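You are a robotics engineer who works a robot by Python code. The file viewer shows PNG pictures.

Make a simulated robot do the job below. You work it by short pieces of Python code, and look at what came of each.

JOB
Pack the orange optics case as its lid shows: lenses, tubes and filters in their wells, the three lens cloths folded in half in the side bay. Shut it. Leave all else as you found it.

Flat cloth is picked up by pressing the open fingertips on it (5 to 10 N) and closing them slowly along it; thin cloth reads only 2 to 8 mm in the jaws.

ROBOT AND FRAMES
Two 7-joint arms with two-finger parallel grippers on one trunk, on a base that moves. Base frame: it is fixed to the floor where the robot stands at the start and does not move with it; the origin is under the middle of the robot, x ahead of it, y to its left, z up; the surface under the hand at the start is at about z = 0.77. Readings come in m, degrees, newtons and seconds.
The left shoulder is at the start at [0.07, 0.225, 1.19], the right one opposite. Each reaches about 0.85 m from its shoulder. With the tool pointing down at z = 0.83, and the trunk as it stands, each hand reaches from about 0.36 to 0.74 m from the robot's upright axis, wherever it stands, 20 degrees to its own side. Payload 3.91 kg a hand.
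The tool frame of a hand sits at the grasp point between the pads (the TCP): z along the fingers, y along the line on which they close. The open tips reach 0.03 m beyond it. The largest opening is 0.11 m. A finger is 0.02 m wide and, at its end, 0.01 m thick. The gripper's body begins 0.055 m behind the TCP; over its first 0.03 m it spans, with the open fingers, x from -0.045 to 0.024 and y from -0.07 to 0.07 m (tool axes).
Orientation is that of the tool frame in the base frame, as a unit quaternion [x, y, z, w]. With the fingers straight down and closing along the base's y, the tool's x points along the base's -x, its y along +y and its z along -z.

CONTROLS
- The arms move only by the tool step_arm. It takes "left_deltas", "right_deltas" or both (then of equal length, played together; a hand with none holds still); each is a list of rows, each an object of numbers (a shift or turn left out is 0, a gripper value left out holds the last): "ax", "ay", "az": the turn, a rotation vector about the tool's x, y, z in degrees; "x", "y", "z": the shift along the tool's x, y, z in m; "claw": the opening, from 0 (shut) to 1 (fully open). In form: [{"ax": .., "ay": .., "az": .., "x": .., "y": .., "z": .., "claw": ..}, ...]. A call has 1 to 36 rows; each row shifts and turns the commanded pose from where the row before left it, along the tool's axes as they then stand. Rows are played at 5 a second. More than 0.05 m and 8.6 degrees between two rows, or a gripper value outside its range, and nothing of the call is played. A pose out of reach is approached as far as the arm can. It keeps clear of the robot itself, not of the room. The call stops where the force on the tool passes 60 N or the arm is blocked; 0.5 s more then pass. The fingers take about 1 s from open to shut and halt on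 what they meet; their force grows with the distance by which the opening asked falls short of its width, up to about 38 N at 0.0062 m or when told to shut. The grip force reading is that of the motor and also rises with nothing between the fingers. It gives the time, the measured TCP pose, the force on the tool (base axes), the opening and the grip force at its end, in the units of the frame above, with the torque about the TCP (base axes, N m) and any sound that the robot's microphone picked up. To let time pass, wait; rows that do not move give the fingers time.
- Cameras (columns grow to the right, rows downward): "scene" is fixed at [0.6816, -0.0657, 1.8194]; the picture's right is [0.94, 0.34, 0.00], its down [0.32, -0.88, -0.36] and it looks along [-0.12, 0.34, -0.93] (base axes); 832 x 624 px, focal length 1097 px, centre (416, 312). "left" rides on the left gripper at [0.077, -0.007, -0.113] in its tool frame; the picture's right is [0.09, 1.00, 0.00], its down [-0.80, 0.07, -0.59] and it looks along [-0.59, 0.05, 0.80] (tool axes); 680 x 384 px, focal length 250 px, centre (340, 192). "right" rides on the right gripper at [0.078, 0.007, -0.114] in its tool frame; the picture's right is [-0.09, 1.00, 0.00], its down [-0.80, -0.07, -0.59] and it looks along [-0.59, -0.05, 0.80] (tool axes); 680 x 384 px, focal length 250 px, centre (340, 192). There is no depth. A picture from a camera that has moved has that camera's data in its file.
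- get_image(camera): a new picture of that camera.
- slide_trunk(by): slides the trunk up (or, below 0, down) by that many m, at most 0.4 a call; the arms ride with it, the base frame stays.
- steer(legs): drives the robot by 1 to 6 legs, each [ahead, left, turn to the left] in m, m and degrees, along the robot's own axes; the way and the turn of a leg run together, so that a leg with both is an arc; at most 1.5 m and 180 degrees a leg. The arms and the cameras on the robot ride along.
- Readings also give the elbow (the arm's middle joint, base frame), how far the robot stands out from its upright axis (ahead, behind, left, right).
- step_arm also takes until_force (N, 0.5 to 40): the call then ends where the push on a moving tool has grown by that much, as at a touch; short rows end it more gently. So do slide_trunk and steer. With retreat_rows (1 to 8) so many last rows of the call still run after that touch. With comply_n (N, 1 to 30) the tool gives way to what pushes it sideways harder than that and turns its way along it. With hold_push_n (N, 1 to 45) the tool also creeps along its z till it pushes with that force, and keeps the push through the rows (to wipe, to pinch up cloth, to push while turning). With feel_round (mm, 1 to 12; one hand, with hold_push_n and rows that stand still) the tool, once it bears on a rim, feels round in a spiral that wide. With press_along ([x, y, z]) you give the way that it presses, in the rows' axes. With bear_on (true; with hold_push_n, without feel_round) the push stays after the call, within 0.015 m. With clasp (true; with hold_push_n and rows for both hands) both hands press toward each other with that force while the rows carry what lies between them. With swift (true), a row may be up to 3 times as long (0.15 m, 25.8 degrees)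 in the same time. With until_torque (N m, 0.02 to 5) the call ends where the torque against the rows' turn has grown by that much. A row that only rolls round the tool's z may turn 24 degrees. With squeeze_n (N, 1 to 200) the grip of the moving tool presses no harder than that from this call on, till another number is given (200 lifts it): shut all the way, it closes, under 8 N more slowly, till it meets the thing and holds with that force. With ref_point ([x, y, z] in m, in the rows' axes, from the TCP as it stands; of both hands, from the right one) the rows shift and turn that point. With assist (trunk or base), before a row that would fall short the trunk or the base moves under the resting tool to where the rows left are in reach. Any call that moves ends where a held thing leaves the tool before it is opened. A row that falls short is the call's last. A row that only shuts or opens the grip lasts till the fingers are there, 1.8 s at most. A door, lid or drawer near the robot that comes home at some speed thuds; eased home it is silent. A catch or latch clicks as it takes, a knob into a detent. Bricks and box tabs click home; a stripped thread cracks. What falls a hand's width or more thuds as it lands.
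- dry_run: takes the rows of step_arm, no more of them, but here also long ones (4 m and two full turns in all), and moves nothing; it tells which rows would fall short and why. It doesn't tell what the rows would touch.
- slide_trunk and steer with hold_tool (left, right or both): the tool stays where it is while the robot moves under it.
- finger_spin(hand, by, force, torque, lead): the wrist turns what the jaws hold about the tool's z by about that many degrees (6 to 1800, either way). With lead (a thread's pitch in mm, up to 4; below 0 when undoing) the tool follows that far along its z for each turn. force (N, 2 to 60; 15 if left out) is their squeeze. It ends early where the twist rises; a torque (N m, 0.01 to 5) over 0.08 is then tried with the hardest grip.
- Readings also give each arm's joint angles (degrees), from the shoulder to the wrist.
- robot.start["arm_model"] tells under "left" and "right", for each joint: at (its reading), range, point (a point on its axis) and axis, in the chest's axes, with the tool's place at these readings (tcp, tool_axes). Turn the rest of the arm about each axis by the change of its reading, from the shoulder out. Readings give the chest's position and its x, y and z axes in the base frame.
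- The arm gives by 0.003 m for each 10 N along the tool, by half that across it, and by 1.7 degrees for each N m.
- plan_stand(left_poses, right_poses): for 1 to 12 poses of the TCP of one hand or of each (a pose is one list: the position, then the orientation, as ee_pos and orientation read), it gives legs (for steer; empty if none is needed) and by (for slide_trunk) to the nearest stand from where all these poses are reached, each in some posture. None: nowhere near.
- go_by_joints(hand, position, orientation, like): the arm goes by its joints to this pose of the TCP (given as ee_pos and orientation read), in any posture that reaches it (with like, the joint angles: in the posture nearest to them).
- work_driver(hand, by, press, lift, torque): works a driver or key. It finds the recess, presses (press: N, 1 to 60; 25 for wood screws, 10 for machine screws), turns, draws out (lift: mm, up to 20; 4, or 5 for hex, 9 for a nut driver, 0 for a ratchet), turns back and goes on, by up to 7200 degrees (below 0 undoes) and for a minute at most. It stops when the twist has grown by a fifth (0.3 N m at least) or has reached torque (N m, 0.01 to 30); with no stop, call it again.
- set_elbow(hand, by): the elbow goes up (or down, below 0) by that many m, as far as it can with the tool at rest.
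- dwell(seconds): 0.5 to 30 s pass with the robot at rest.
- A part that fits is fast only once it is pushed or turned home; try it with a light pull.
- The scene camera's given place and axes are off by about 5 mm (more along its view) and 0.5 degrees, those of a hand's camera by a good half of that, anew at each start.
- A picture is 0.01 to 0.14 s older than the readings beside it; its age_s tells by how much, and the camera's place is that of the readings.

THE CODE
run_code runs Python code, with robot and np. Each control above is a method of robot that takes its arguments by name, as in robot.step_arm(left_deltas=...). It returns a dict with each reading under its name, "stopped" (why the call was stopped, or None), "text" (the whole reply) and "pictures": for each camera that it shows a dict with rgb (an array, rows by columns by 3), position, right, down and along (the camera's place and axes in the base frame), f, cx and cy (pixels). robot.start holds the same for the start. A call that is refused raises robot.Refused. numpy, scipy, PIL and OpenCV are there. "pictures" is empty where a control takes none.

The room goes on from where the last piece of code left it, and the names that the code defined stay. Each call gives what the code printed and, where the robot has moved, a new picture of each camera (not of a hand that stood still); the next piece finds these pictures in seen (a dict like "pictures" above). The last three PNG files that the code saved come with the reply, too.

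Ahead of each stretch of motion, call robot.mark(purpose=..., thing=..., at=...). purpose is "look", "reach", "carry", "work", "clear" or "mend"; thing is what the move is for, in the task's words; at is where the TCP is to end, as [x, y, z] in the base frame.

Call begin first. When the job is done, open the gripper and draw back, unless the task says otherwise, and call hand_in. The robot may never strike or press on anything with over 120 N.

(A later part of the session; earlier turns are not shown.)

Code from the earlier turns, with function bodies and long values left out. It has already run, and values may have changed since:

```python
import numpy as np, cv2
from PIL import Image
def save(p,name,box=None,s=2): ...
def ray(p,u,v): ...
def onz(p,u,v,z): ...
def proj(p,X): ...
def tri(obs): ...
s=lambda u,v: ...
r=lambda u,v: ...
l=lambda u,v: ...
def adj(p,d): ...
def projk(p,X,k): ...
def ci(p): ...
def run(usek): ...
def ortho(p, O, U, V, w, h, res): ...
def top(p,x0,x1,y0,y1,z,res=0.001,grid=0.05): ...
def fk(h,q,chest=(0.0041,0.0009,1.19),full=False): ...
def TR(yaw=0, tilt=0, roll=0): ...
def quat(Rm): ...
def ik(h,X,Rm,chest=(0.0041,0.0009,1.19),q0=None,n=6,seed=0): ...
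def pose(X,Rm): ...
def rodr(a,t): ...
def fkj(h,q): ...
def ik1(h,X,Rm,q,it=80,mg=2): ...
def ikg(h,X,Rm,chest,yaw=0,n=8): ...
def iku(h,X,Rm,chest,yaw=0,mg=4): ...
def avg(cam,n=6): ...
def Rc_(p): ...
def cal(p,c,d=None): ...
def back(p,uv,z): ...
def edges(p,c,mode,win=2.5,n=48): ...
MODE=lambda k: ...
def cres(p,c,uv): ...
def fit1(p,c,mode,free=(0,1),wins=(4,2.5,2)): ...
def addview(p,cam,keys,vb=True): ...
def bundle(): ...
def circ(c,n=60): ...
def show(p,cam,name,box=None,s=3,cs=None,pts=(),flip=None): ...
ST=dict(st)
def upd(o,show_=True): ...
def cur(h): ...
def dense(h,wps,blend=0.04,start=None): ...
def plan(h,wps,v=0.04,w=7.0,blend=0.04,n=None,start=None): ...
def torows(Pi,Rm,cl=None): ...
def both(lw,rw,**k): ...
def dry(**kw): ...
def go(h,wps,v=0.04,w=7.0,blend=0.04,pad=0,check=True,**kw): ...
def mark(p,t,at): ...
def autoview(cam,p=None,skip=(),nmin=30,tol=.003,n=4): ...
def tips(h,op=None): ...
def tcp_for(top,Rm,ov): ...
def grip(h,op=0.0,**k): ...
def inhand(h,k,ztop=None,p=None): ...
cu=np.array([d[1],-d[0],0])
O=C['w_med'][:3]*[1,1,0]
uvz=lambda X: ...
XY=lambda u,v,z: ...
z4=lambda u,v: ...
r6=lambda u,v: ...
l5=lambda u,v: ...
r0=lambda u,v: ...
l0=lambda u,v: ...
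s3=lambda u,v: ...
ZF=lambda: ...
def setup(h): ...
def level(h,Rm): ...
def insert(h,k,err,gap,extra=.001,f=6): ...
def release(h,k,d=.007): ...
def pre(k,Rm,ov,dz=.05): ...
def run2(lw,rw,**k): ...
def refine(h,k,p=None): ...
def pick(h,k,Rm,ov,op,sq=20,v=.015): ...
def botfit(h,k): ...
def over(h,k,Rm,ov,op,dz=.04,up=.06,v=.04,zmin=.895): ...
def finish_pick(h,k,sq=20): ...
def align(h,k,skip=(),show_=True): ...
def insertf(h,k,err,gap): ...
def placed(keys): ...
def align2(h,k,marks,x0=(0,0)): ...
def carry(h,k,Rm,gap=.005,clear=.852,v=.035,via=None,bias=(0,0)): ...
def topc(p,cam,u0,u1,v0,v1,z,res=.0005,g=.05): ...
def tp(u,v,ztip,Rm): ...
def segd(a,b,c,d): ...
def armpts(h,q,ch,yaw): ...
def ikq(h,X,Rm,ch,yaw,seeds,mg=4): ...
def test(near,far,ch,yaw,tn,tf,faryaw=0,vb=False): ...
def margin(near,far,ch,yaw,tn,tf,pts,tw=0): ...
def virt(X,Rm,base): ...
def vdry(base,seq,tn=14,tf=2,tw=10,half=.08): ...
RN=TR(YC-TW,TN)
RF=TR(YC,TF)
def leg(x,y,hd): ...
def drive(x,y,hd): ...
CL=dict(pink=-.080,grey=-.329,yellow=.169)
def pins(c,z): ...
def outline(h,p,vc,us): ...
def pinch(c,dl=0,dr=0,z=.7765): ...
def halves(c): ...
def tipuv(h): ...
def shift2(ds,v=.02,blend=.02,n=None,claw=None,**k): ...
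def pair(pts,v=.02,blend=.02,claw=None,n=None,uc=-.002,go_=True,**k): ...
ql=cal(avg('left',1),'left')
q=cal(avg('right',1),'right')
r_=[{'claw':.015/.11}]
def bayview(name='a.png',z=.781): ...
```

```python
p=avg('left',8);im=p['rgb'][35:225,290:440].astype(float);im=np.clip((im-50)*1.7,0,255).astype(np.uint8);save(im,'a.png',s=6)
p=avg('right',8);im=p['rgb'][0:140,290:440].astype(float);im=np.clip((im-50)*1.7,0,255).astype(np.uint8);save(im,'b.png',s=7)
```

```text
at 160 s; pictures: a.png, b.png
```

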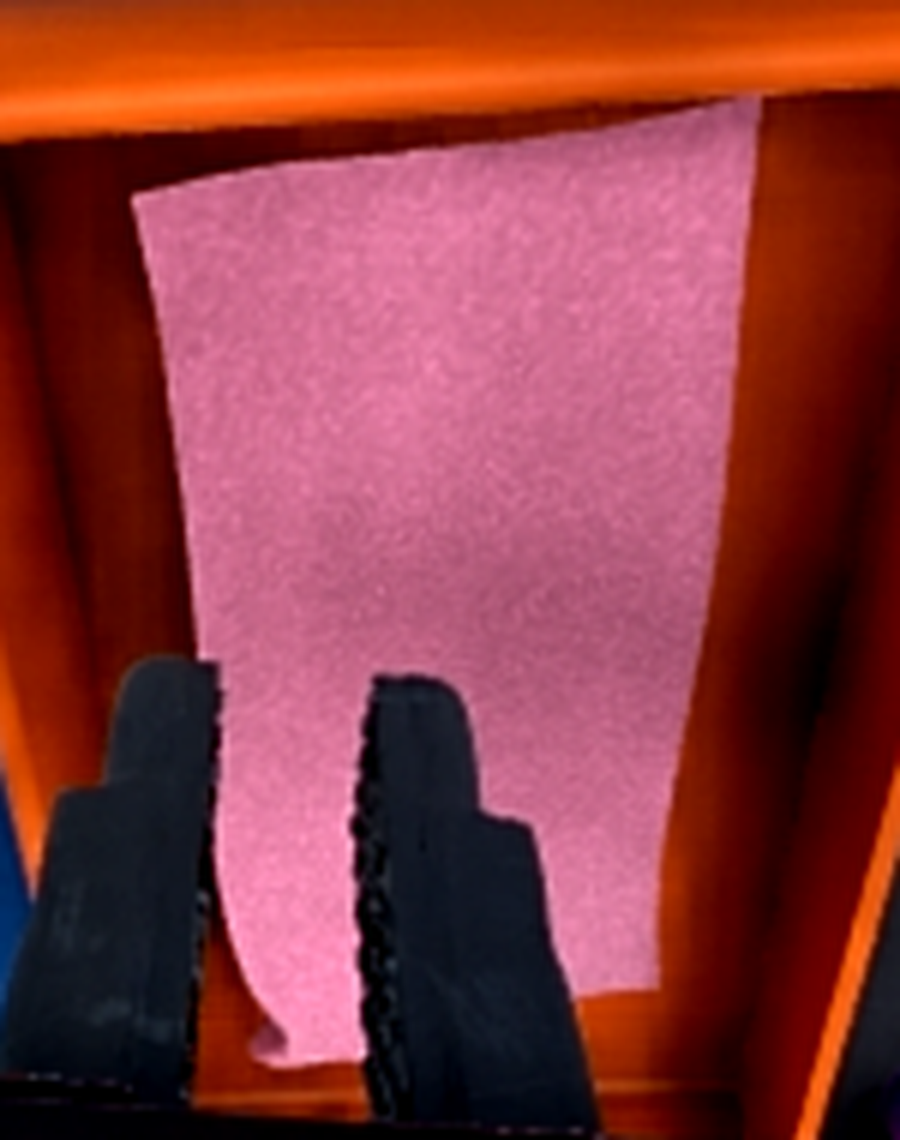

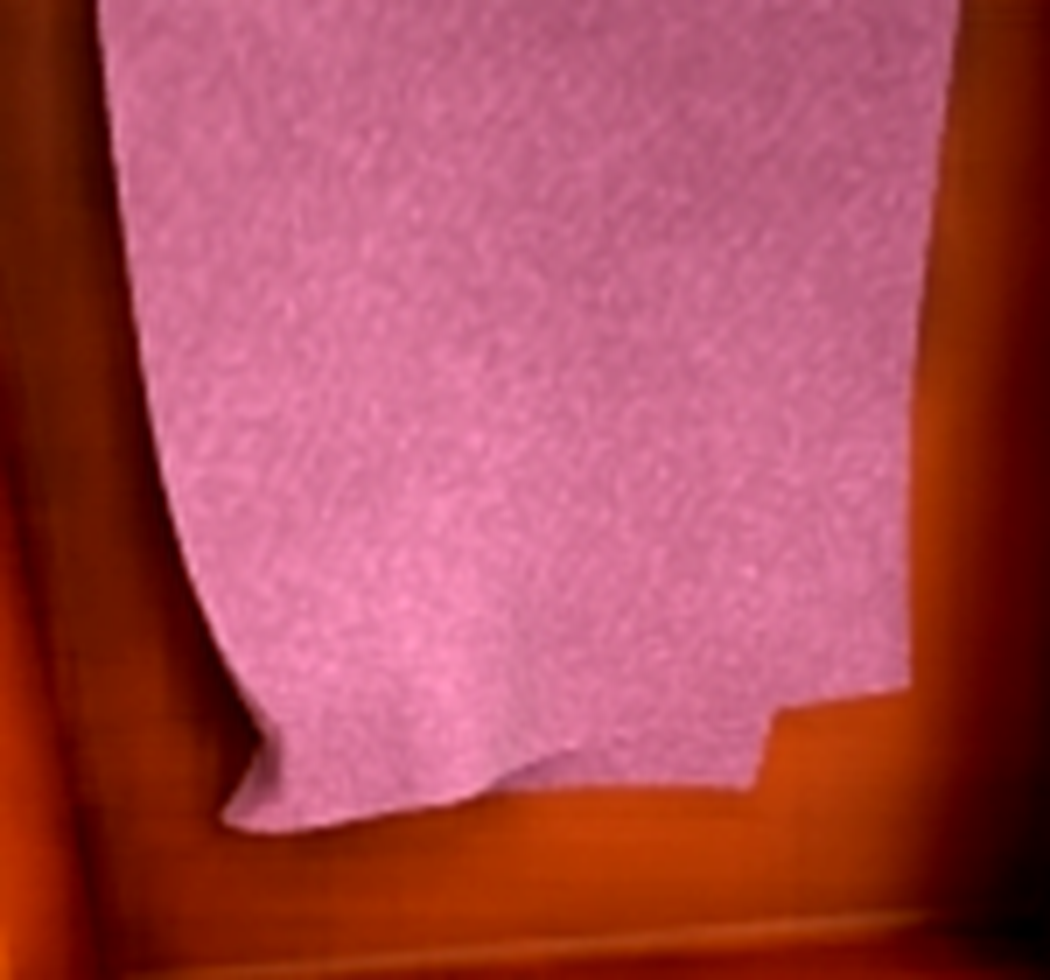

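```python
def hover(c):
    a,b=pins(c,.815)
    kw=both([(a,RN,.038)],[(b,RF,.038)],v=.022)
    o=dry(**kw)
    if 'would fall short' in o['text']:return False
    upd(robot.step_arm(**kw))
    pl=avg('left',3);pr=avg('right',3)
    a=outline('left',pl,CL[c],(-.345,-.333,-.32));b=outline('right',pr,CL[c],(-.17,-.178,-.19));Image.fromarray(np.hstack([a,b])).save('a.png')
    print(tipuv('left'),tipuv('right'));return True
mark('reach','grey lens cloth',pins('grey',.773)[0])
drive(-.175,-.06,10)
print(tipuv('left'),tipuv('right'))
hover('grey')
```

```text
t 162.4 stopped: None []
  left [ 0.2885 -0.1265  0.9229] F [1.1, 0.4, 0.9] op 0.0152 gf 0.1 q [104, -12, -103, 77, -74, 10, 157]
  right [ 0.4461 -0.1413  0.9236] F [1.9, -0.2, 1.3] op 0.0152 gf 0.0 q [106, 26, -115, 72, -76, 17, 150]
base [-0.1714, -0.0551, 10.1] [-0.1665, -0.0569, 1.1716]
[-0.3005 -0.3427  0.8932] [-0.1451 -0.3433  0.8936]
every row is in reach
t 164.1 stopped: None []
  left [ 0.2571 -0.1058  0.8447] F [-0.1, -0.9, 0.1] op 0.038 gf 0.0 q [97, -8, -109, 86, -68, 0, 162]
  right [ 0.4145 -0.1268  0.8456] F [-0.8, 0.4, 1.7] op 0.038 gf 0.0 q [97, 28, -114, 78, -70, 8, 156]
left {-0.345: (np.float64(-0.228), np.float64(-0.4225), np.float64(-0.3253)), -0.333: (np.float64(-0.2285), np.float64(-0.423), np.float64(-0.3258)), -0.32: (np.float64(-0.2285), np.float64(-0.4245), np.float64(-0.3265))}
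right {-0.17: (np.float64(-0.233), np.float64(-0.427), np.float64(-0.33)), -0.178: (np.float64(-0.2335), np.float64(-0.4275), np.float64(-0.3305)), -0.19: (np.float64(-0.234), np.float64(-0.428), np.float64(-0.331))}
[-0.3334 -0.3248  0.815 ] [-0.1779 -0.3316  0.8156]
at 164 s; pictures: scene, right, left, a.png
```

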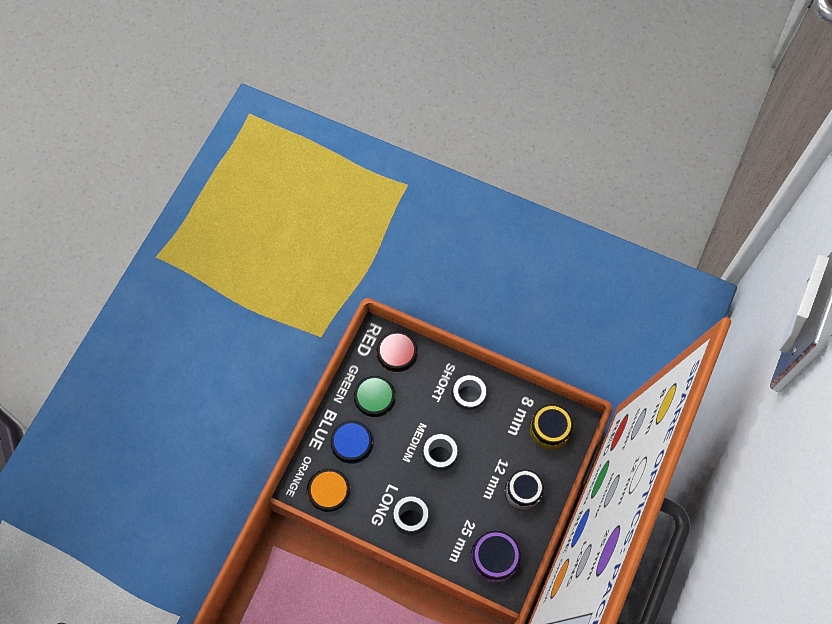

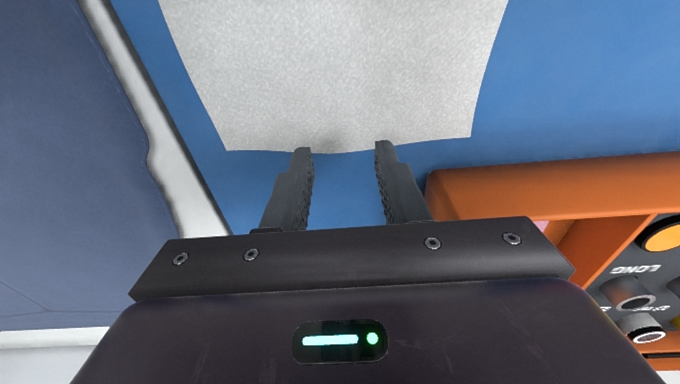

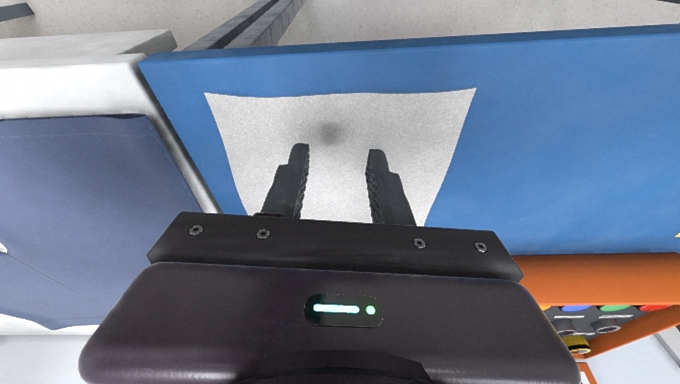

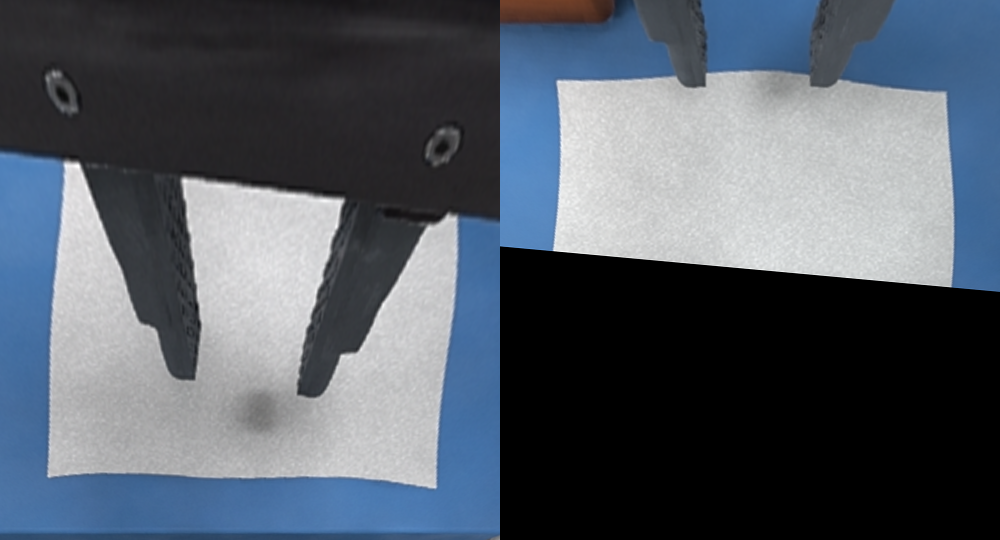

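```python
pinch('grey',dl=-.0003,dr=.0022,z=.7748)
halves('grey')
if min(ST['left_opening'],ST['right_opening'])>.001:
    mark('work','grey lens cloth',cur('left')[0]+[0,0,.17])
    shift2([(0,0,.17)],v=.015)
    save(avg('left',2),'a.png',(240,0,440,200),4);save(avg('right',2),'b.png',(240,0,440,200),4)
```

```text
t 165.7 stopped: None []
  left [ 0.2576 -0.1055  0.8043] F [0.8, 0.0, 1.0] op 0.038 gf 0.0 q [90, -9, -110, 82, -67, -5, 158]
  right [ 0.4148 -0.1242  0.8042] F [1.5, -0.3, 4.0] op 0.038 gf 0.1 q [94, 26, -117, 75, -65, 7, 156]
t 179.3 stopped: None []
  left [ 0.2583 -0.1062  0.8026] F [2.2, -1.3, 5.4] op 0.0023 gf 6.9 q [89, -9, -110, 81, -67, -5, 158]
  right [ 0.4149 -0.1236  0.8014] F [-1.2, 0.1, 8.3] op 0.0068 gf 17.4 q [93, 25, -116, 74, -66, 7, 155]
time: 179.3
left_ee_pos: [0.2583, -0.1062, 0.8026]
left_orientation: [0.111, 0.991, -0.011, 0.068]
left_wrist_force: [2.2, -1.3, 5.4]
left_mean force: [1.16, -0.08, 7.02]
left_moment: [0.02, -0.1, -0.05]
left_opening: 0.0023
left_gripper_force: 6.9
left_joint angles: [89.3, -8.8, -109.8, 81.1, -67.0, -5.0, 157.5]
left_elbow: [0.157, 0.166, 1.162]
right_ee_pos: [0.4149, -0.1236, 0.8014]
right_orien
left {-0.345: (np.float64(-0.2425), np.float64(-0.4115), np.float64(-0.327)), -0.333: (np.float64(-0.243), np.float64(-0.4115), np.float64(-0.3273))}
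right {-0.178: (np.float64(-0.246), np.float64(-0.4205), np.float64(-0.3333)), -0.19: (np.float64(-0.2175), np.float64(-0.421), np.float64(-0.3193)), -0.23: (np.float64(-0.246), np.float64(-0.423), np.float64(-0.3345))}
left tip [-0.3323 -0.3253  0.7729]
right tip [-0.1777 -0.3285  0.7714]
t 182.5 stopped: None []
  left [ 0.2577 -0.1061  0.9697] F [0.6, 0.8, 0.3] op 0.0023 gf 7.4 q [114, -6, -102, 90, -72, 16, 165]
  right [ 0.4147 -0.1231  0.969 ] F [0.9, 0.8, 1.5] op 0.0011 gf 38.8 q [114, 26, -117, 82, -77, 22, 158]
at 183 s; pictures: scene, right, left, a.png, b.png
```

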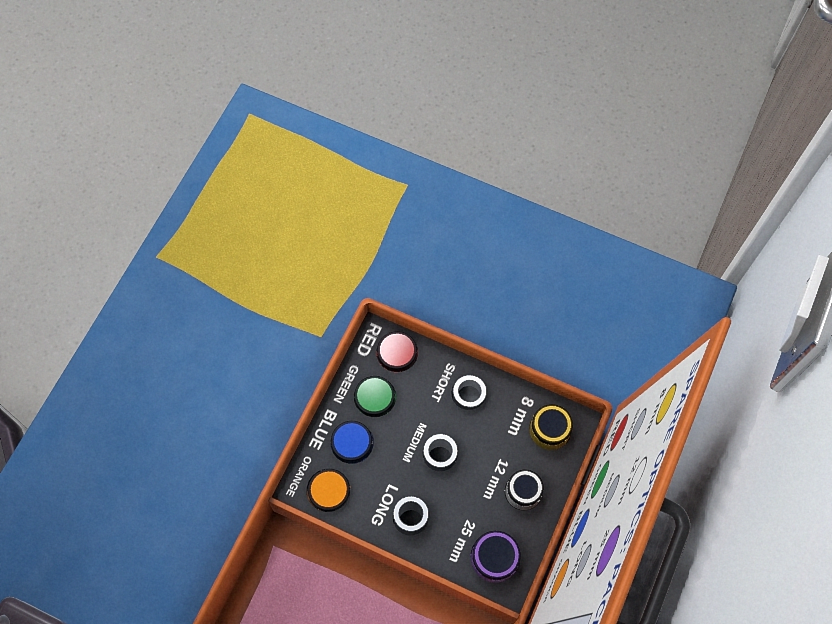

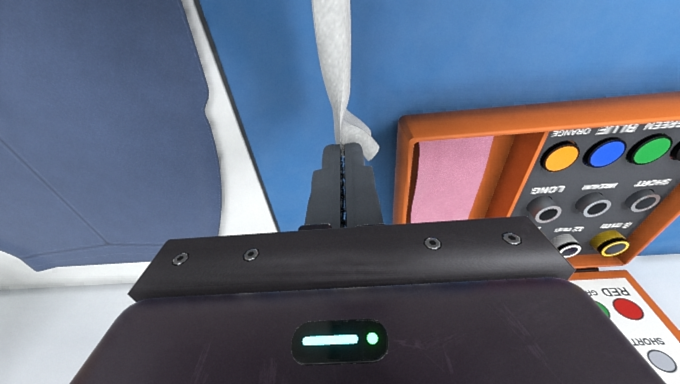

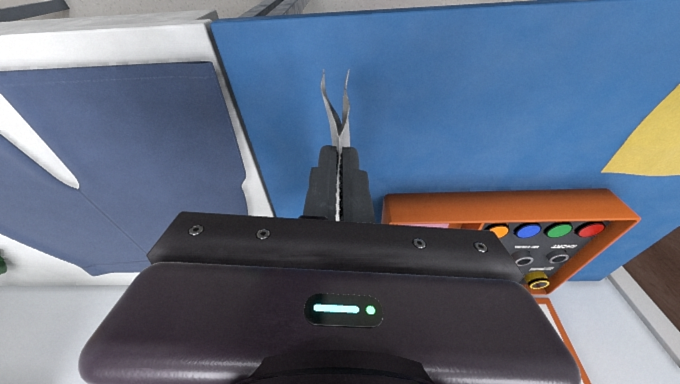

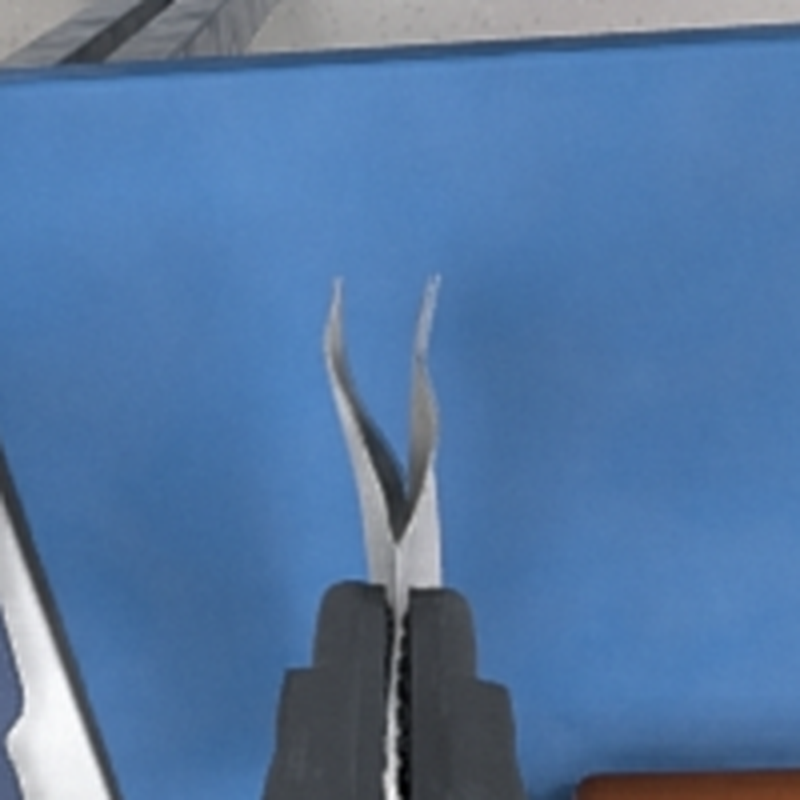

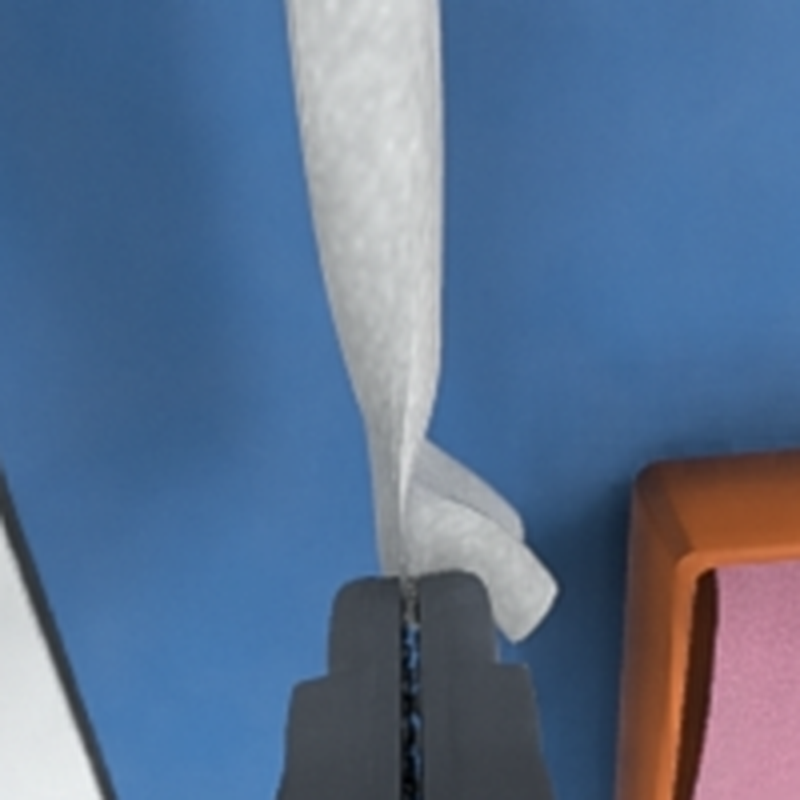

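```python
p=avg('right',4);q=cal(p,'right');print(tipuv('right'))
for nm,(u,v) in dict(a=(522,533),b=(557,595),c=(515,640),d=(425,440)).items():
    o_,d_=ray(q,240+u/4,v/4);print(nm,[uvz(o_+d_*((uu-(o_-O)@cu)/(d_@cu))).tolist() for uu in(-.2,-.18,-.17,-.16,-.154)])
ql=cal(avg('left',1),'left')
for u,v in((338,280),(435,275)):
    o_,d_=ray(ql,240+u/4,v/4);print([uvz(o_+d_*((uu-(o_-O)@cu)/(d_@cu))).tolist() for uu in(-.362,-.356)])
save(p,'a.png',(300,80,400,200),9)
```

```text
[-0.178 -0.328  0.939]
a [[-0.2, -0.312, 0.9574], [-0.18, -0.3084, 0.9165], [-0.17, -0.3067, 0.896], [-0.16, -0.3049, 0.8755], [-0.154, -0.3038, 0.8632]]
b [[-0.2, -0.3096, 0.974], [-0.18, -0.3051, 0.9387], [-0.17, -0.3029, 0.9211], [-0.16, -0.3007, 0.9035], [-0.154, -0.2994, 0.8929]]
c [[-0.2, -0.3152, 0.983], [-0.18, -0.3127, 0.9509], [-0.17, -0.3115, 0.9348], [-0.16, -0.3102, 0.9187], [-0.154, -0.3095, 0.9091]]
d [[-0.2, -0.3238, 0.9224], [-0.18, -0.3243, 0.8694], [-0.17, -0.3246, 0.8429], [-0.16, -0.3248, 0.8164], [-0.154, -0.325, 0.8005]]
[[-0.362, -0.3375, 0.8574], [-0.356, -0.3392, 0.8389]]
[[-0.362, -0.3174, 0.8572], [-0.356, -0.3173, 0.8386]]
at 184 s; pictures: a.png
```

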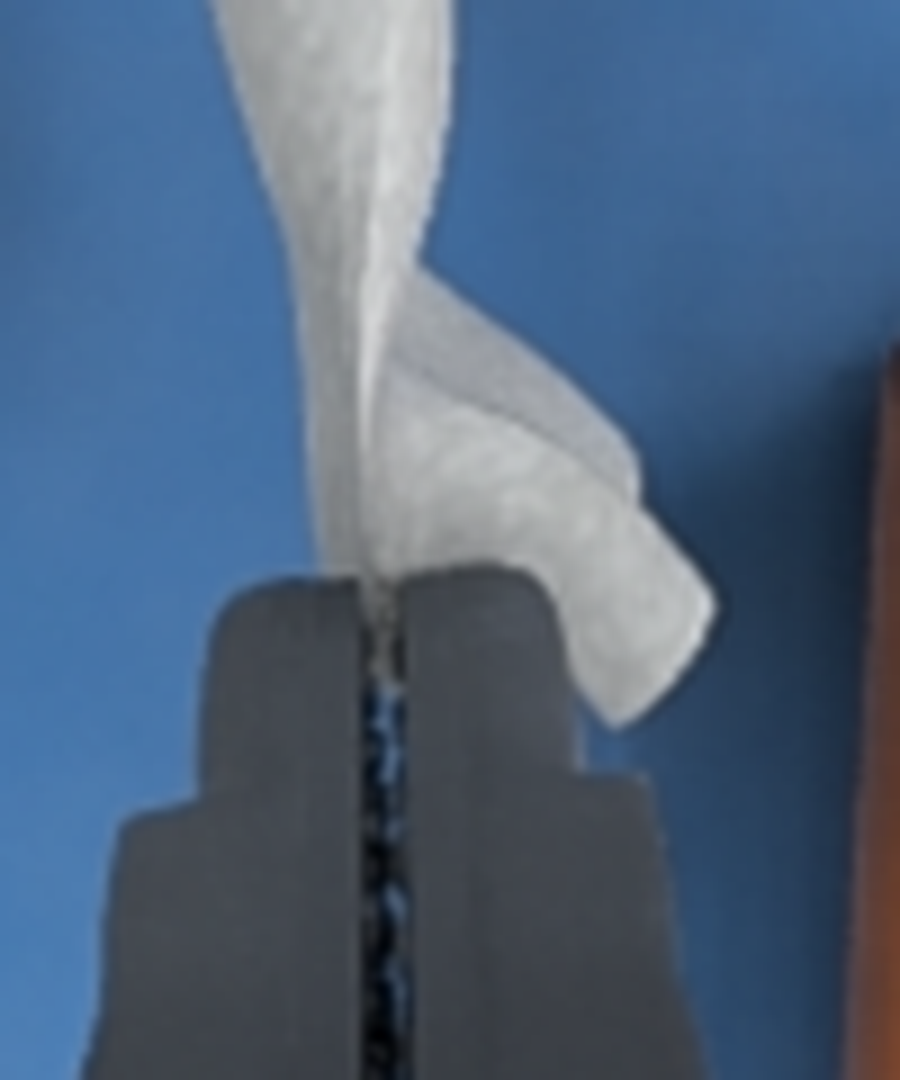

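```python
SEP=np.linalg.norm((tipuv('left')-tipuv('right'))[:2]);print(SEP)
mark('carry','grey lens cloth',tp(-.075,-.222,.787,RN))
drive(.06,.055,10)
print(tipuv('left'),tipuv('right'))
pair([(-.175,.938),(-.16,.895),(-.122,.884)],v=.014,uc=.002,blend=.015)
save(avg('left',2),'a.png',(240,0,440,200),4);save(avg('right',2),'b.png',(240,0,440,200),4)
```

```text
0.15502528825969009
t 186.8 stopped: None []
  left [0.487  0.0018 0.9692] F [0.7, -0.2, -0.7] op 0.0023 gf 6.9 q [114, -6, -102, 90, -72, 16, 165]
  right [ 0.6436 -0.016   0.9686] F [2.0, -0.2, 2.1] op 0.0011 gf 38.0 q [114, 27, -117, 82, -77, 21, 158]
base [0.0578, 0.0554, 9.8] [0.0626, 0.053, 1.1715]
[-0.1138 -0.198   0.9395] [ 0.0409 -0.2016  0.9386]
t 189.6 stopped: None []
  left [0.5312 0.0742 0.9136] F [1.2, -0.5, 0.5] op 0.0023 gf 5.5 q [109, 2, -111, 90, -66, 11, 156]
  right [0.6896 0.0609 0.914 ] F [1.3, -0.4, 1.4] op 0.0011 gf 37.7 q [105, 7, -122, 56, -71, 27, 155]
[-0.0759 -0.1218  0.8839] [ 0.0801 -0.1211  0.884 ]
at 190 s; pictures: scene, right, left, a.png, b.png
```

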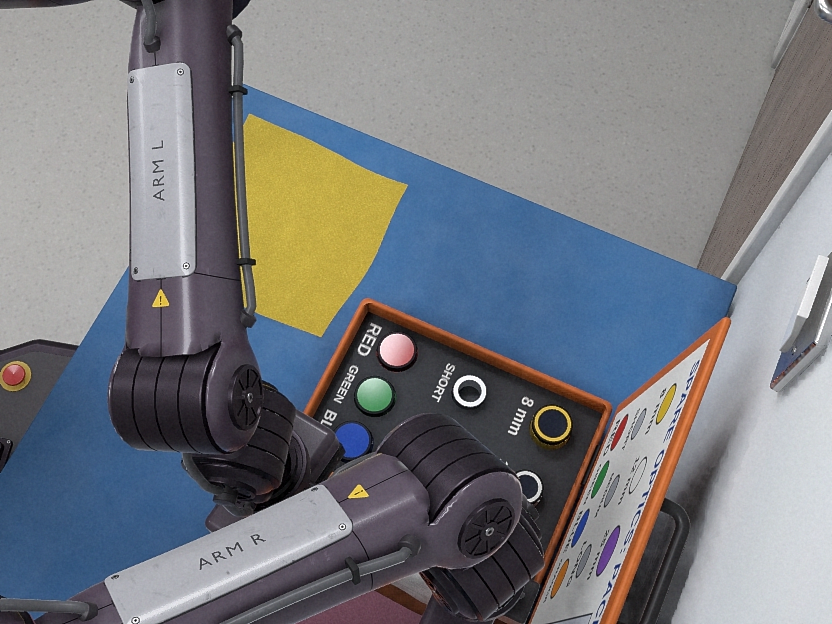

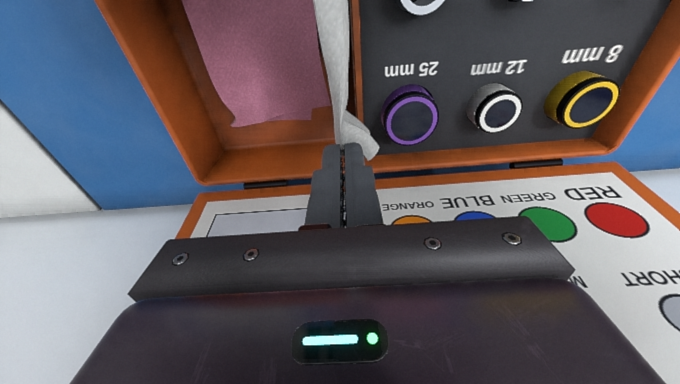

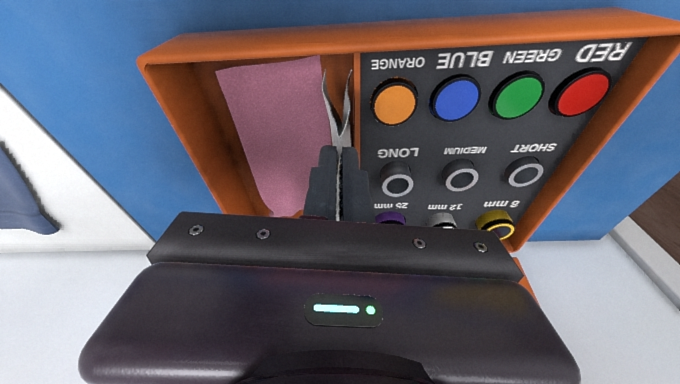

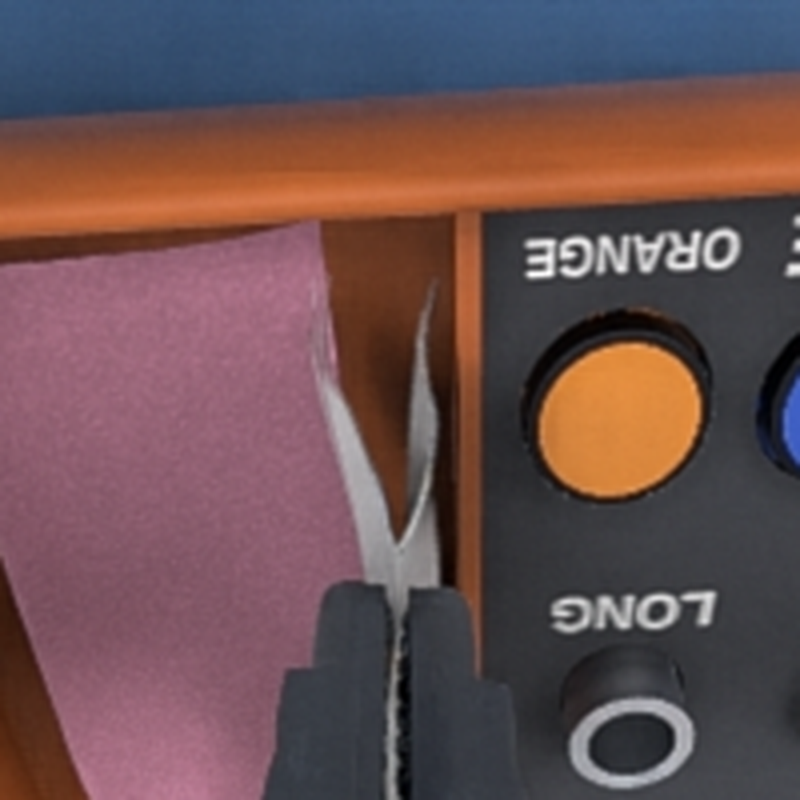

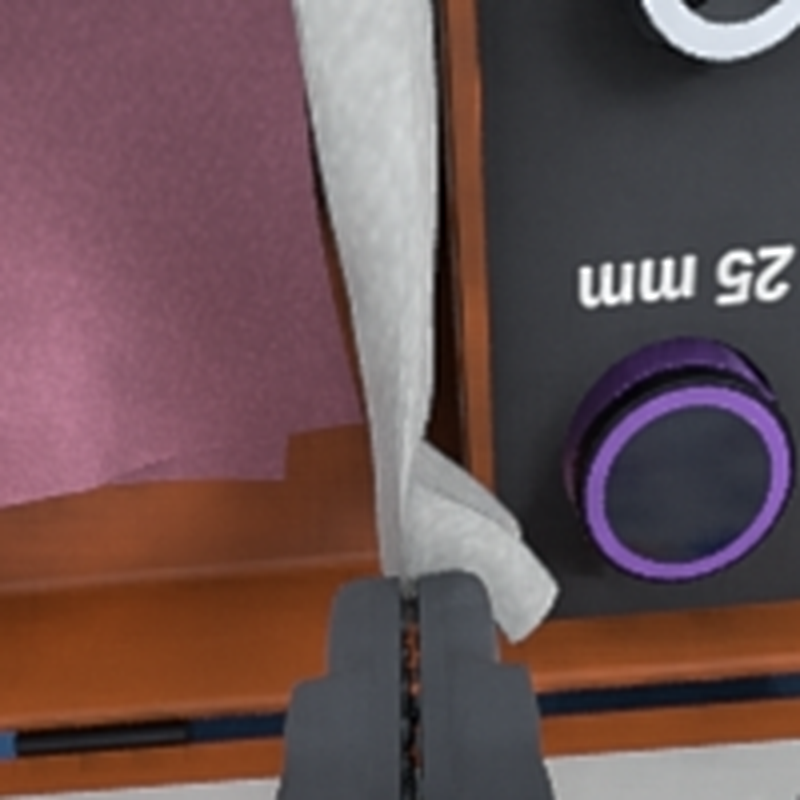

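```python
pair([(-.117,.866),(-.124,.859),(-.150,.852),(-.180,.828)],v=.008,blend=.008,uc=.002)
save(avg('left',2),'a.png',(240,0,440,200),4);save(avg('right',2),'b.png',(240,0,440,200),4)
```

```text
t 193.2 stopped: None []
  left [0.527  0.0156 0.8579] F [-0.1, 0.5, -0.5] op 0.0023 gf 6.3 q [102, -9, -114, 80, -64, 8, 158]
  right [0.6837 0.0018 0.8575] F [1.1, 0.8, 1.5] op 0.0011 gf 37.9 q [100, 18, -120, 64, -68, 18, 153]
[-0.075  -0.1806  0.8282] [ 0.0791 -0.1801  0.8275]
at 193 s; pictures: scene, right, left, a.png, b.png
```

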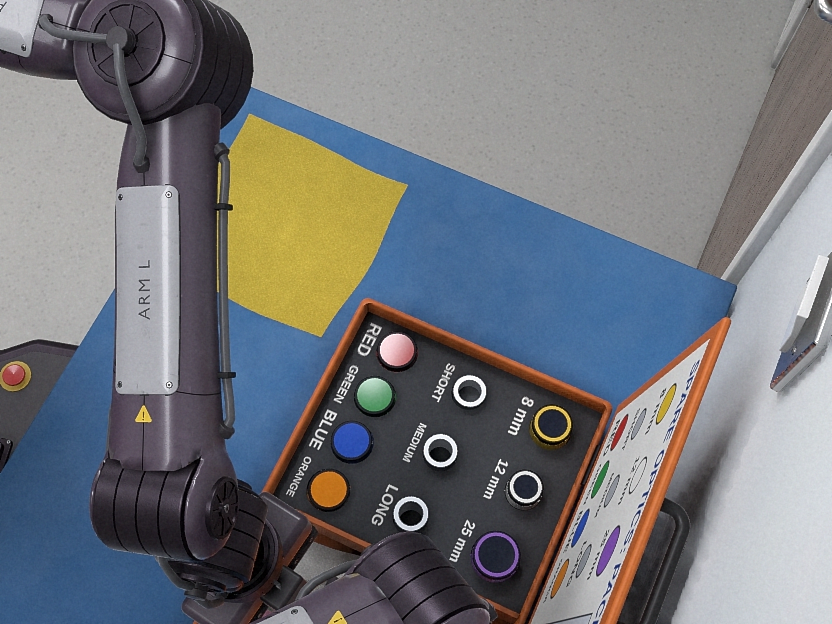

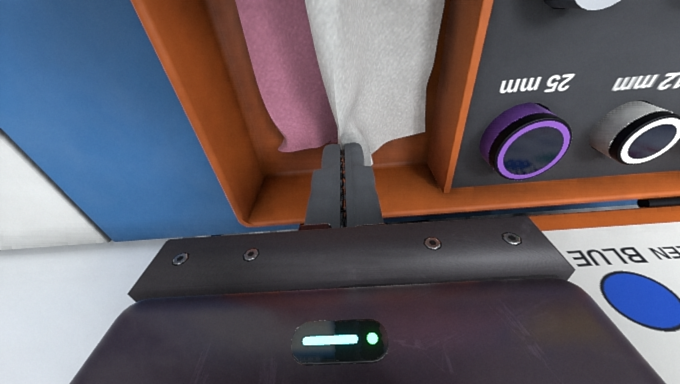

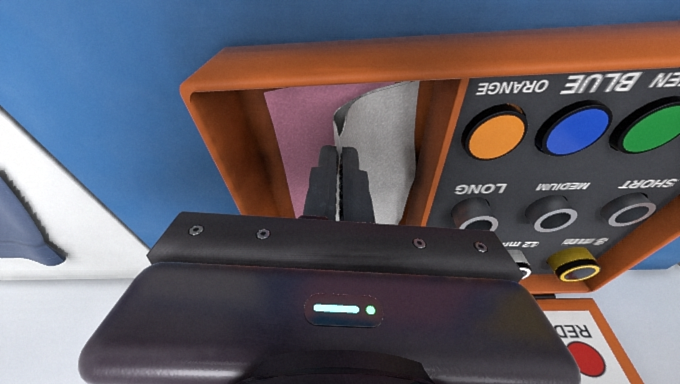

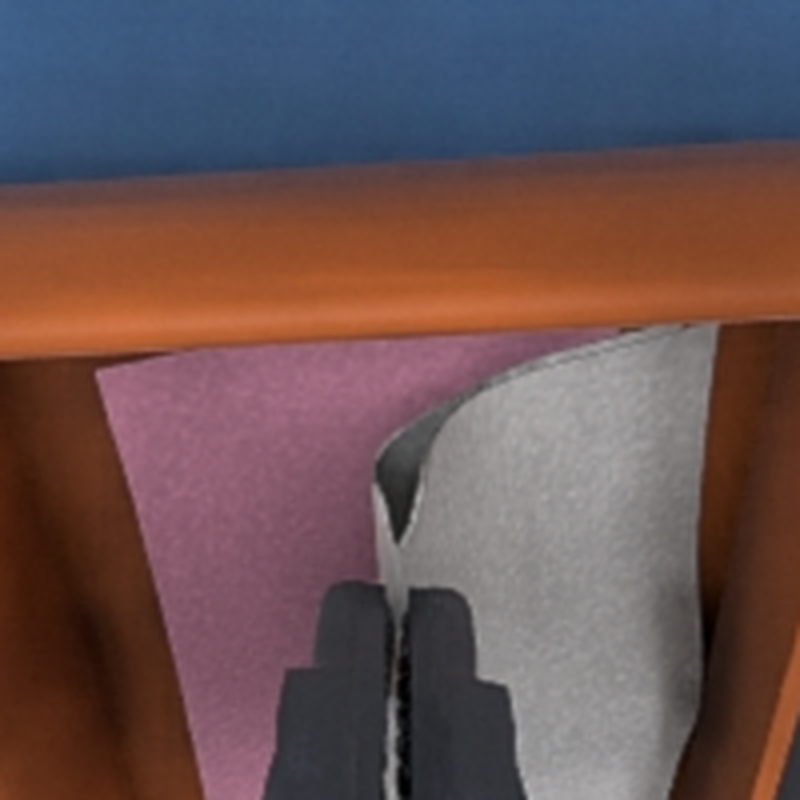

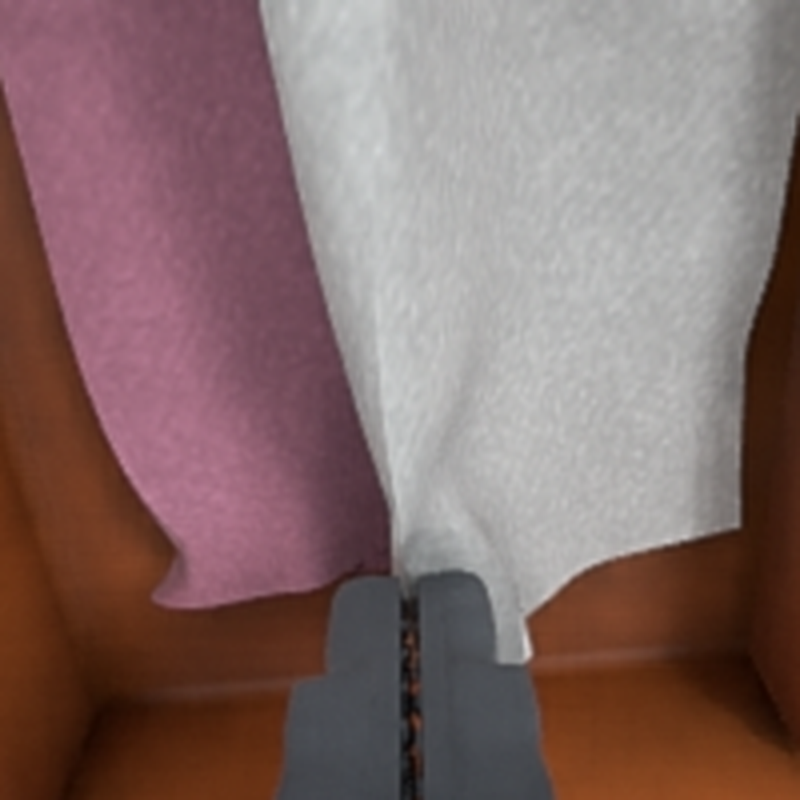

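```python
pair([(-.206,.807),(-.221,.788)],v=.008,blend=.01,uc=.002)
save(avg('left',2),'a.png',(240,40,500,230),4);save(avg('right',2),'b.png',(240,0,520,220),4)
```

```text
t 195.6 stopped: None []
  left [ 0.5231 -0.024   0.8181] F [-0.6, -0.1, 0.3] op 0.0023 gf 6.8 q [92, -16, -111, 70, -66, 2, 154]
  right [ 0.6809 -0.039   0.8186] F [1.4, 1.2, 2.5] op 0.0011 gf 37.8 q [95, 24, -118, 66, -66, 12, 149]
[-0.0754 -0.2206  0.7884] [ 0.0799 -0.2212  0.7886]
at 196 s; pictures: scene, right, left, a.png, b.png
```

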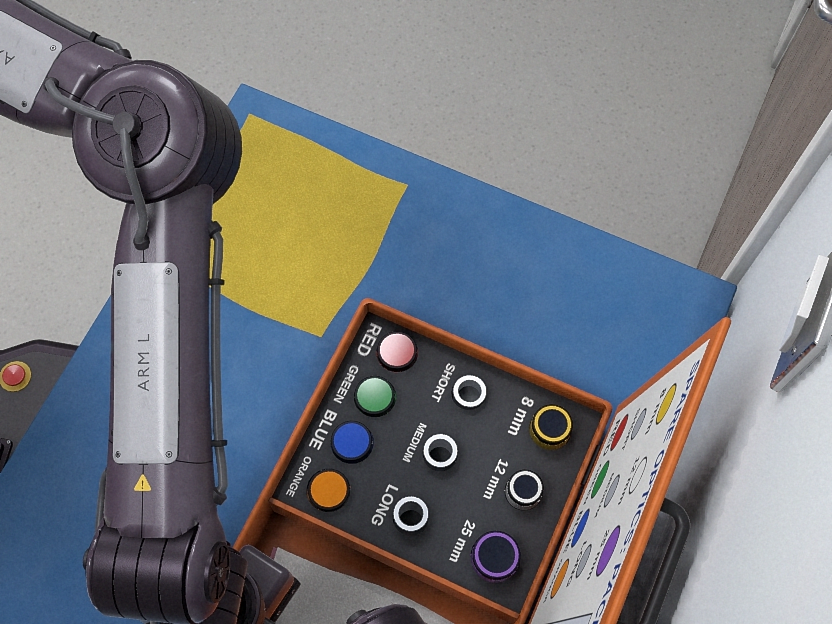

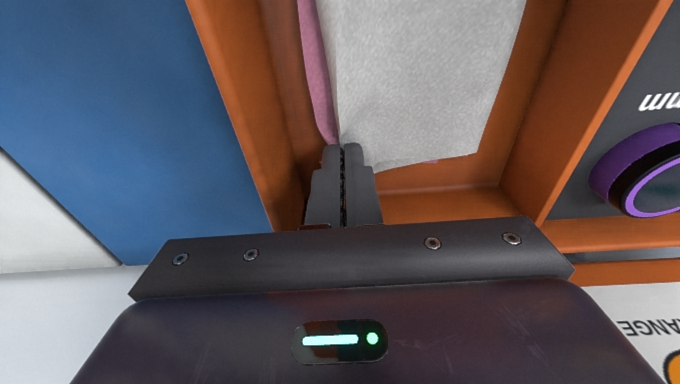

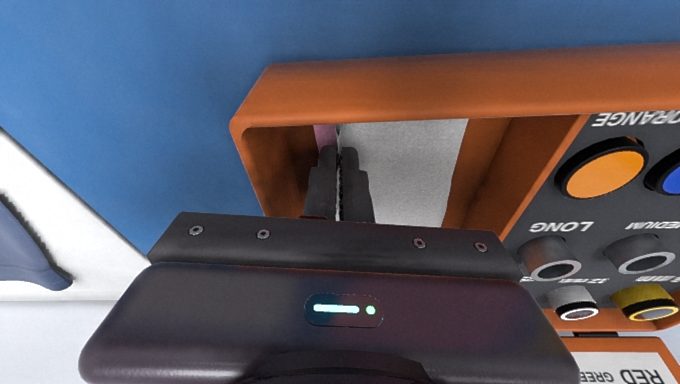

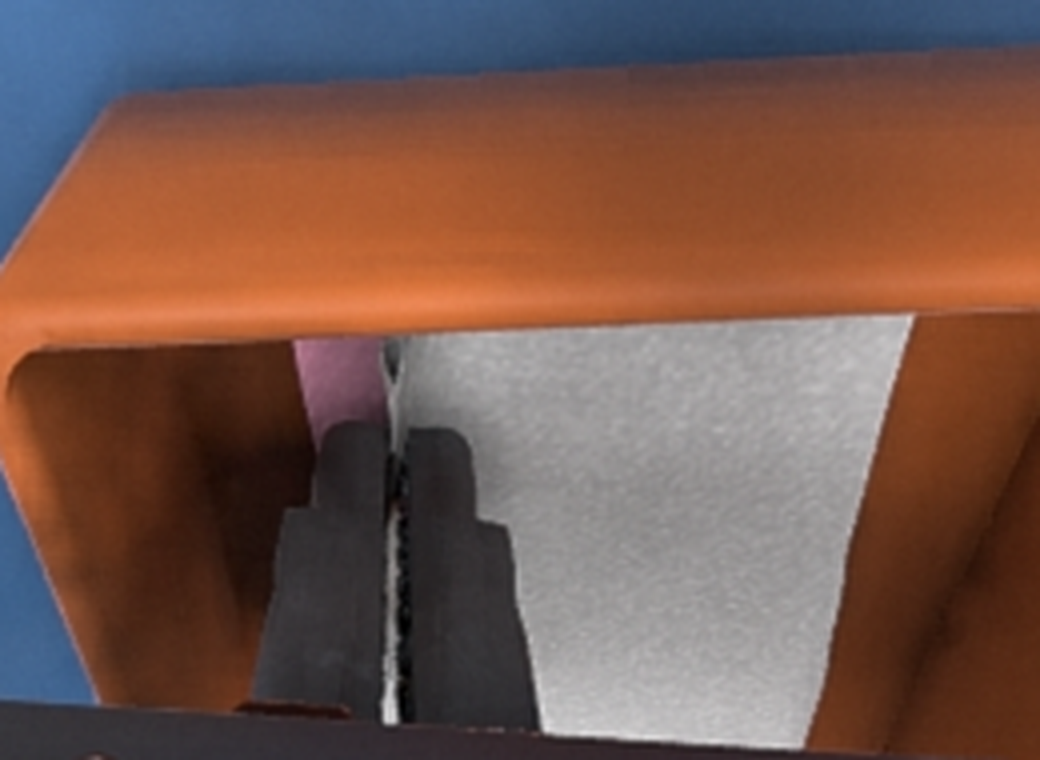

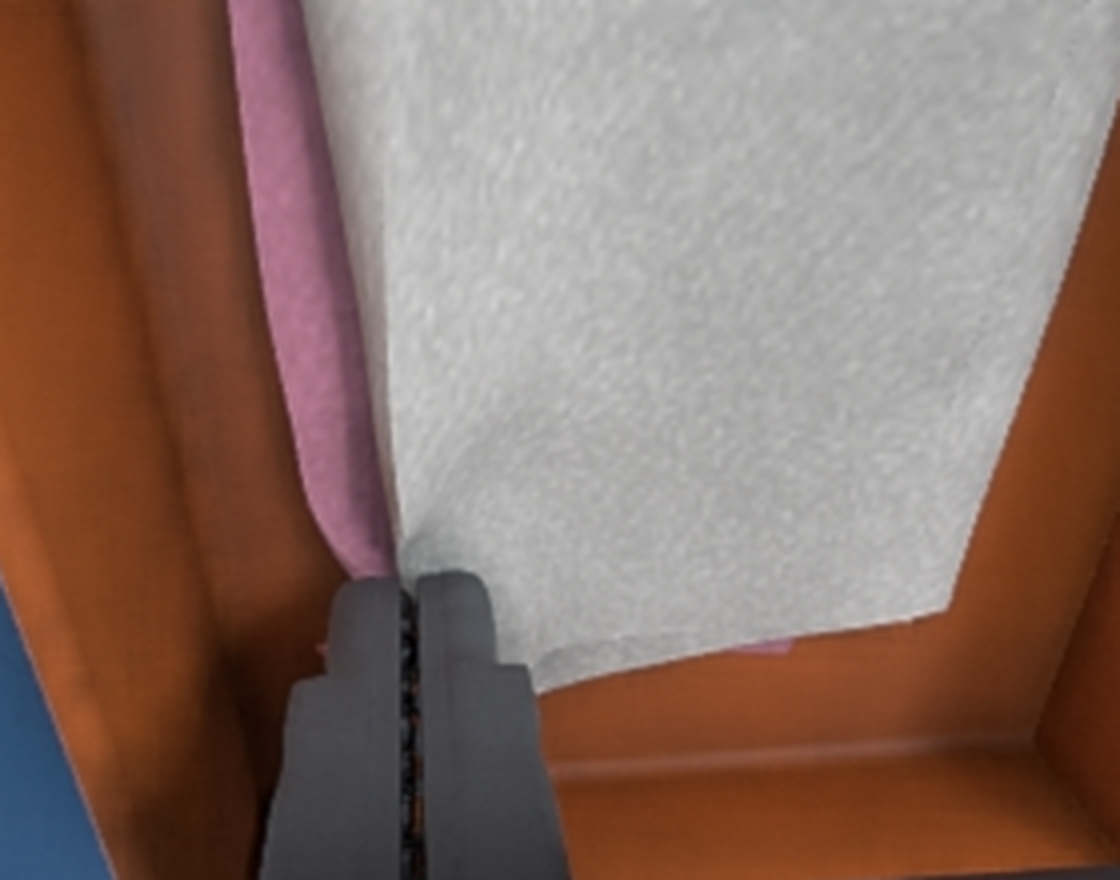

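```python
mark('clear','grey lens cloth',cur('left')[0]+[0,0,.11])
r_=[{'claw':.015/.11}];upd(robot.step_arm(left_deltas=r_,right_deltas=r_))
shift2([(0,-.001,.03),(0,.015,.105)],v=.018)
bayview(z=.785)
```

```text
t 196.3 stopped: None []
  left [ 0.523  -0.0244  0.8181] F [-0.5, -0.1, 0.3] op 0.0152 gf 0.2 q [92, -16, -111, 70, -66, 2, 155]
  right [ 0.6811 -0.0391  0.8184] F [1.7, 1.1, 2.1] op 0.0152 gf 0.0 q [95, 24, -118, 66, -66, 12, 149]
t 198.5 stopped: None []
  left [ 0.5243 -0.0096  0.9231] F [0.7, 0.4, -0.7] op 0.0152 gf 0.1 q [104, -11, -103, 78, -74, 10, 157]
  right [ 0.6816 -0.0241  0.9227] F [0.5, 0.4, 0.8] op 0.0152 gf 0.1 q [106, 24, -115, 69, -76, 18, 150]
at 199 s; pictures: scene, right, left, a.png
```

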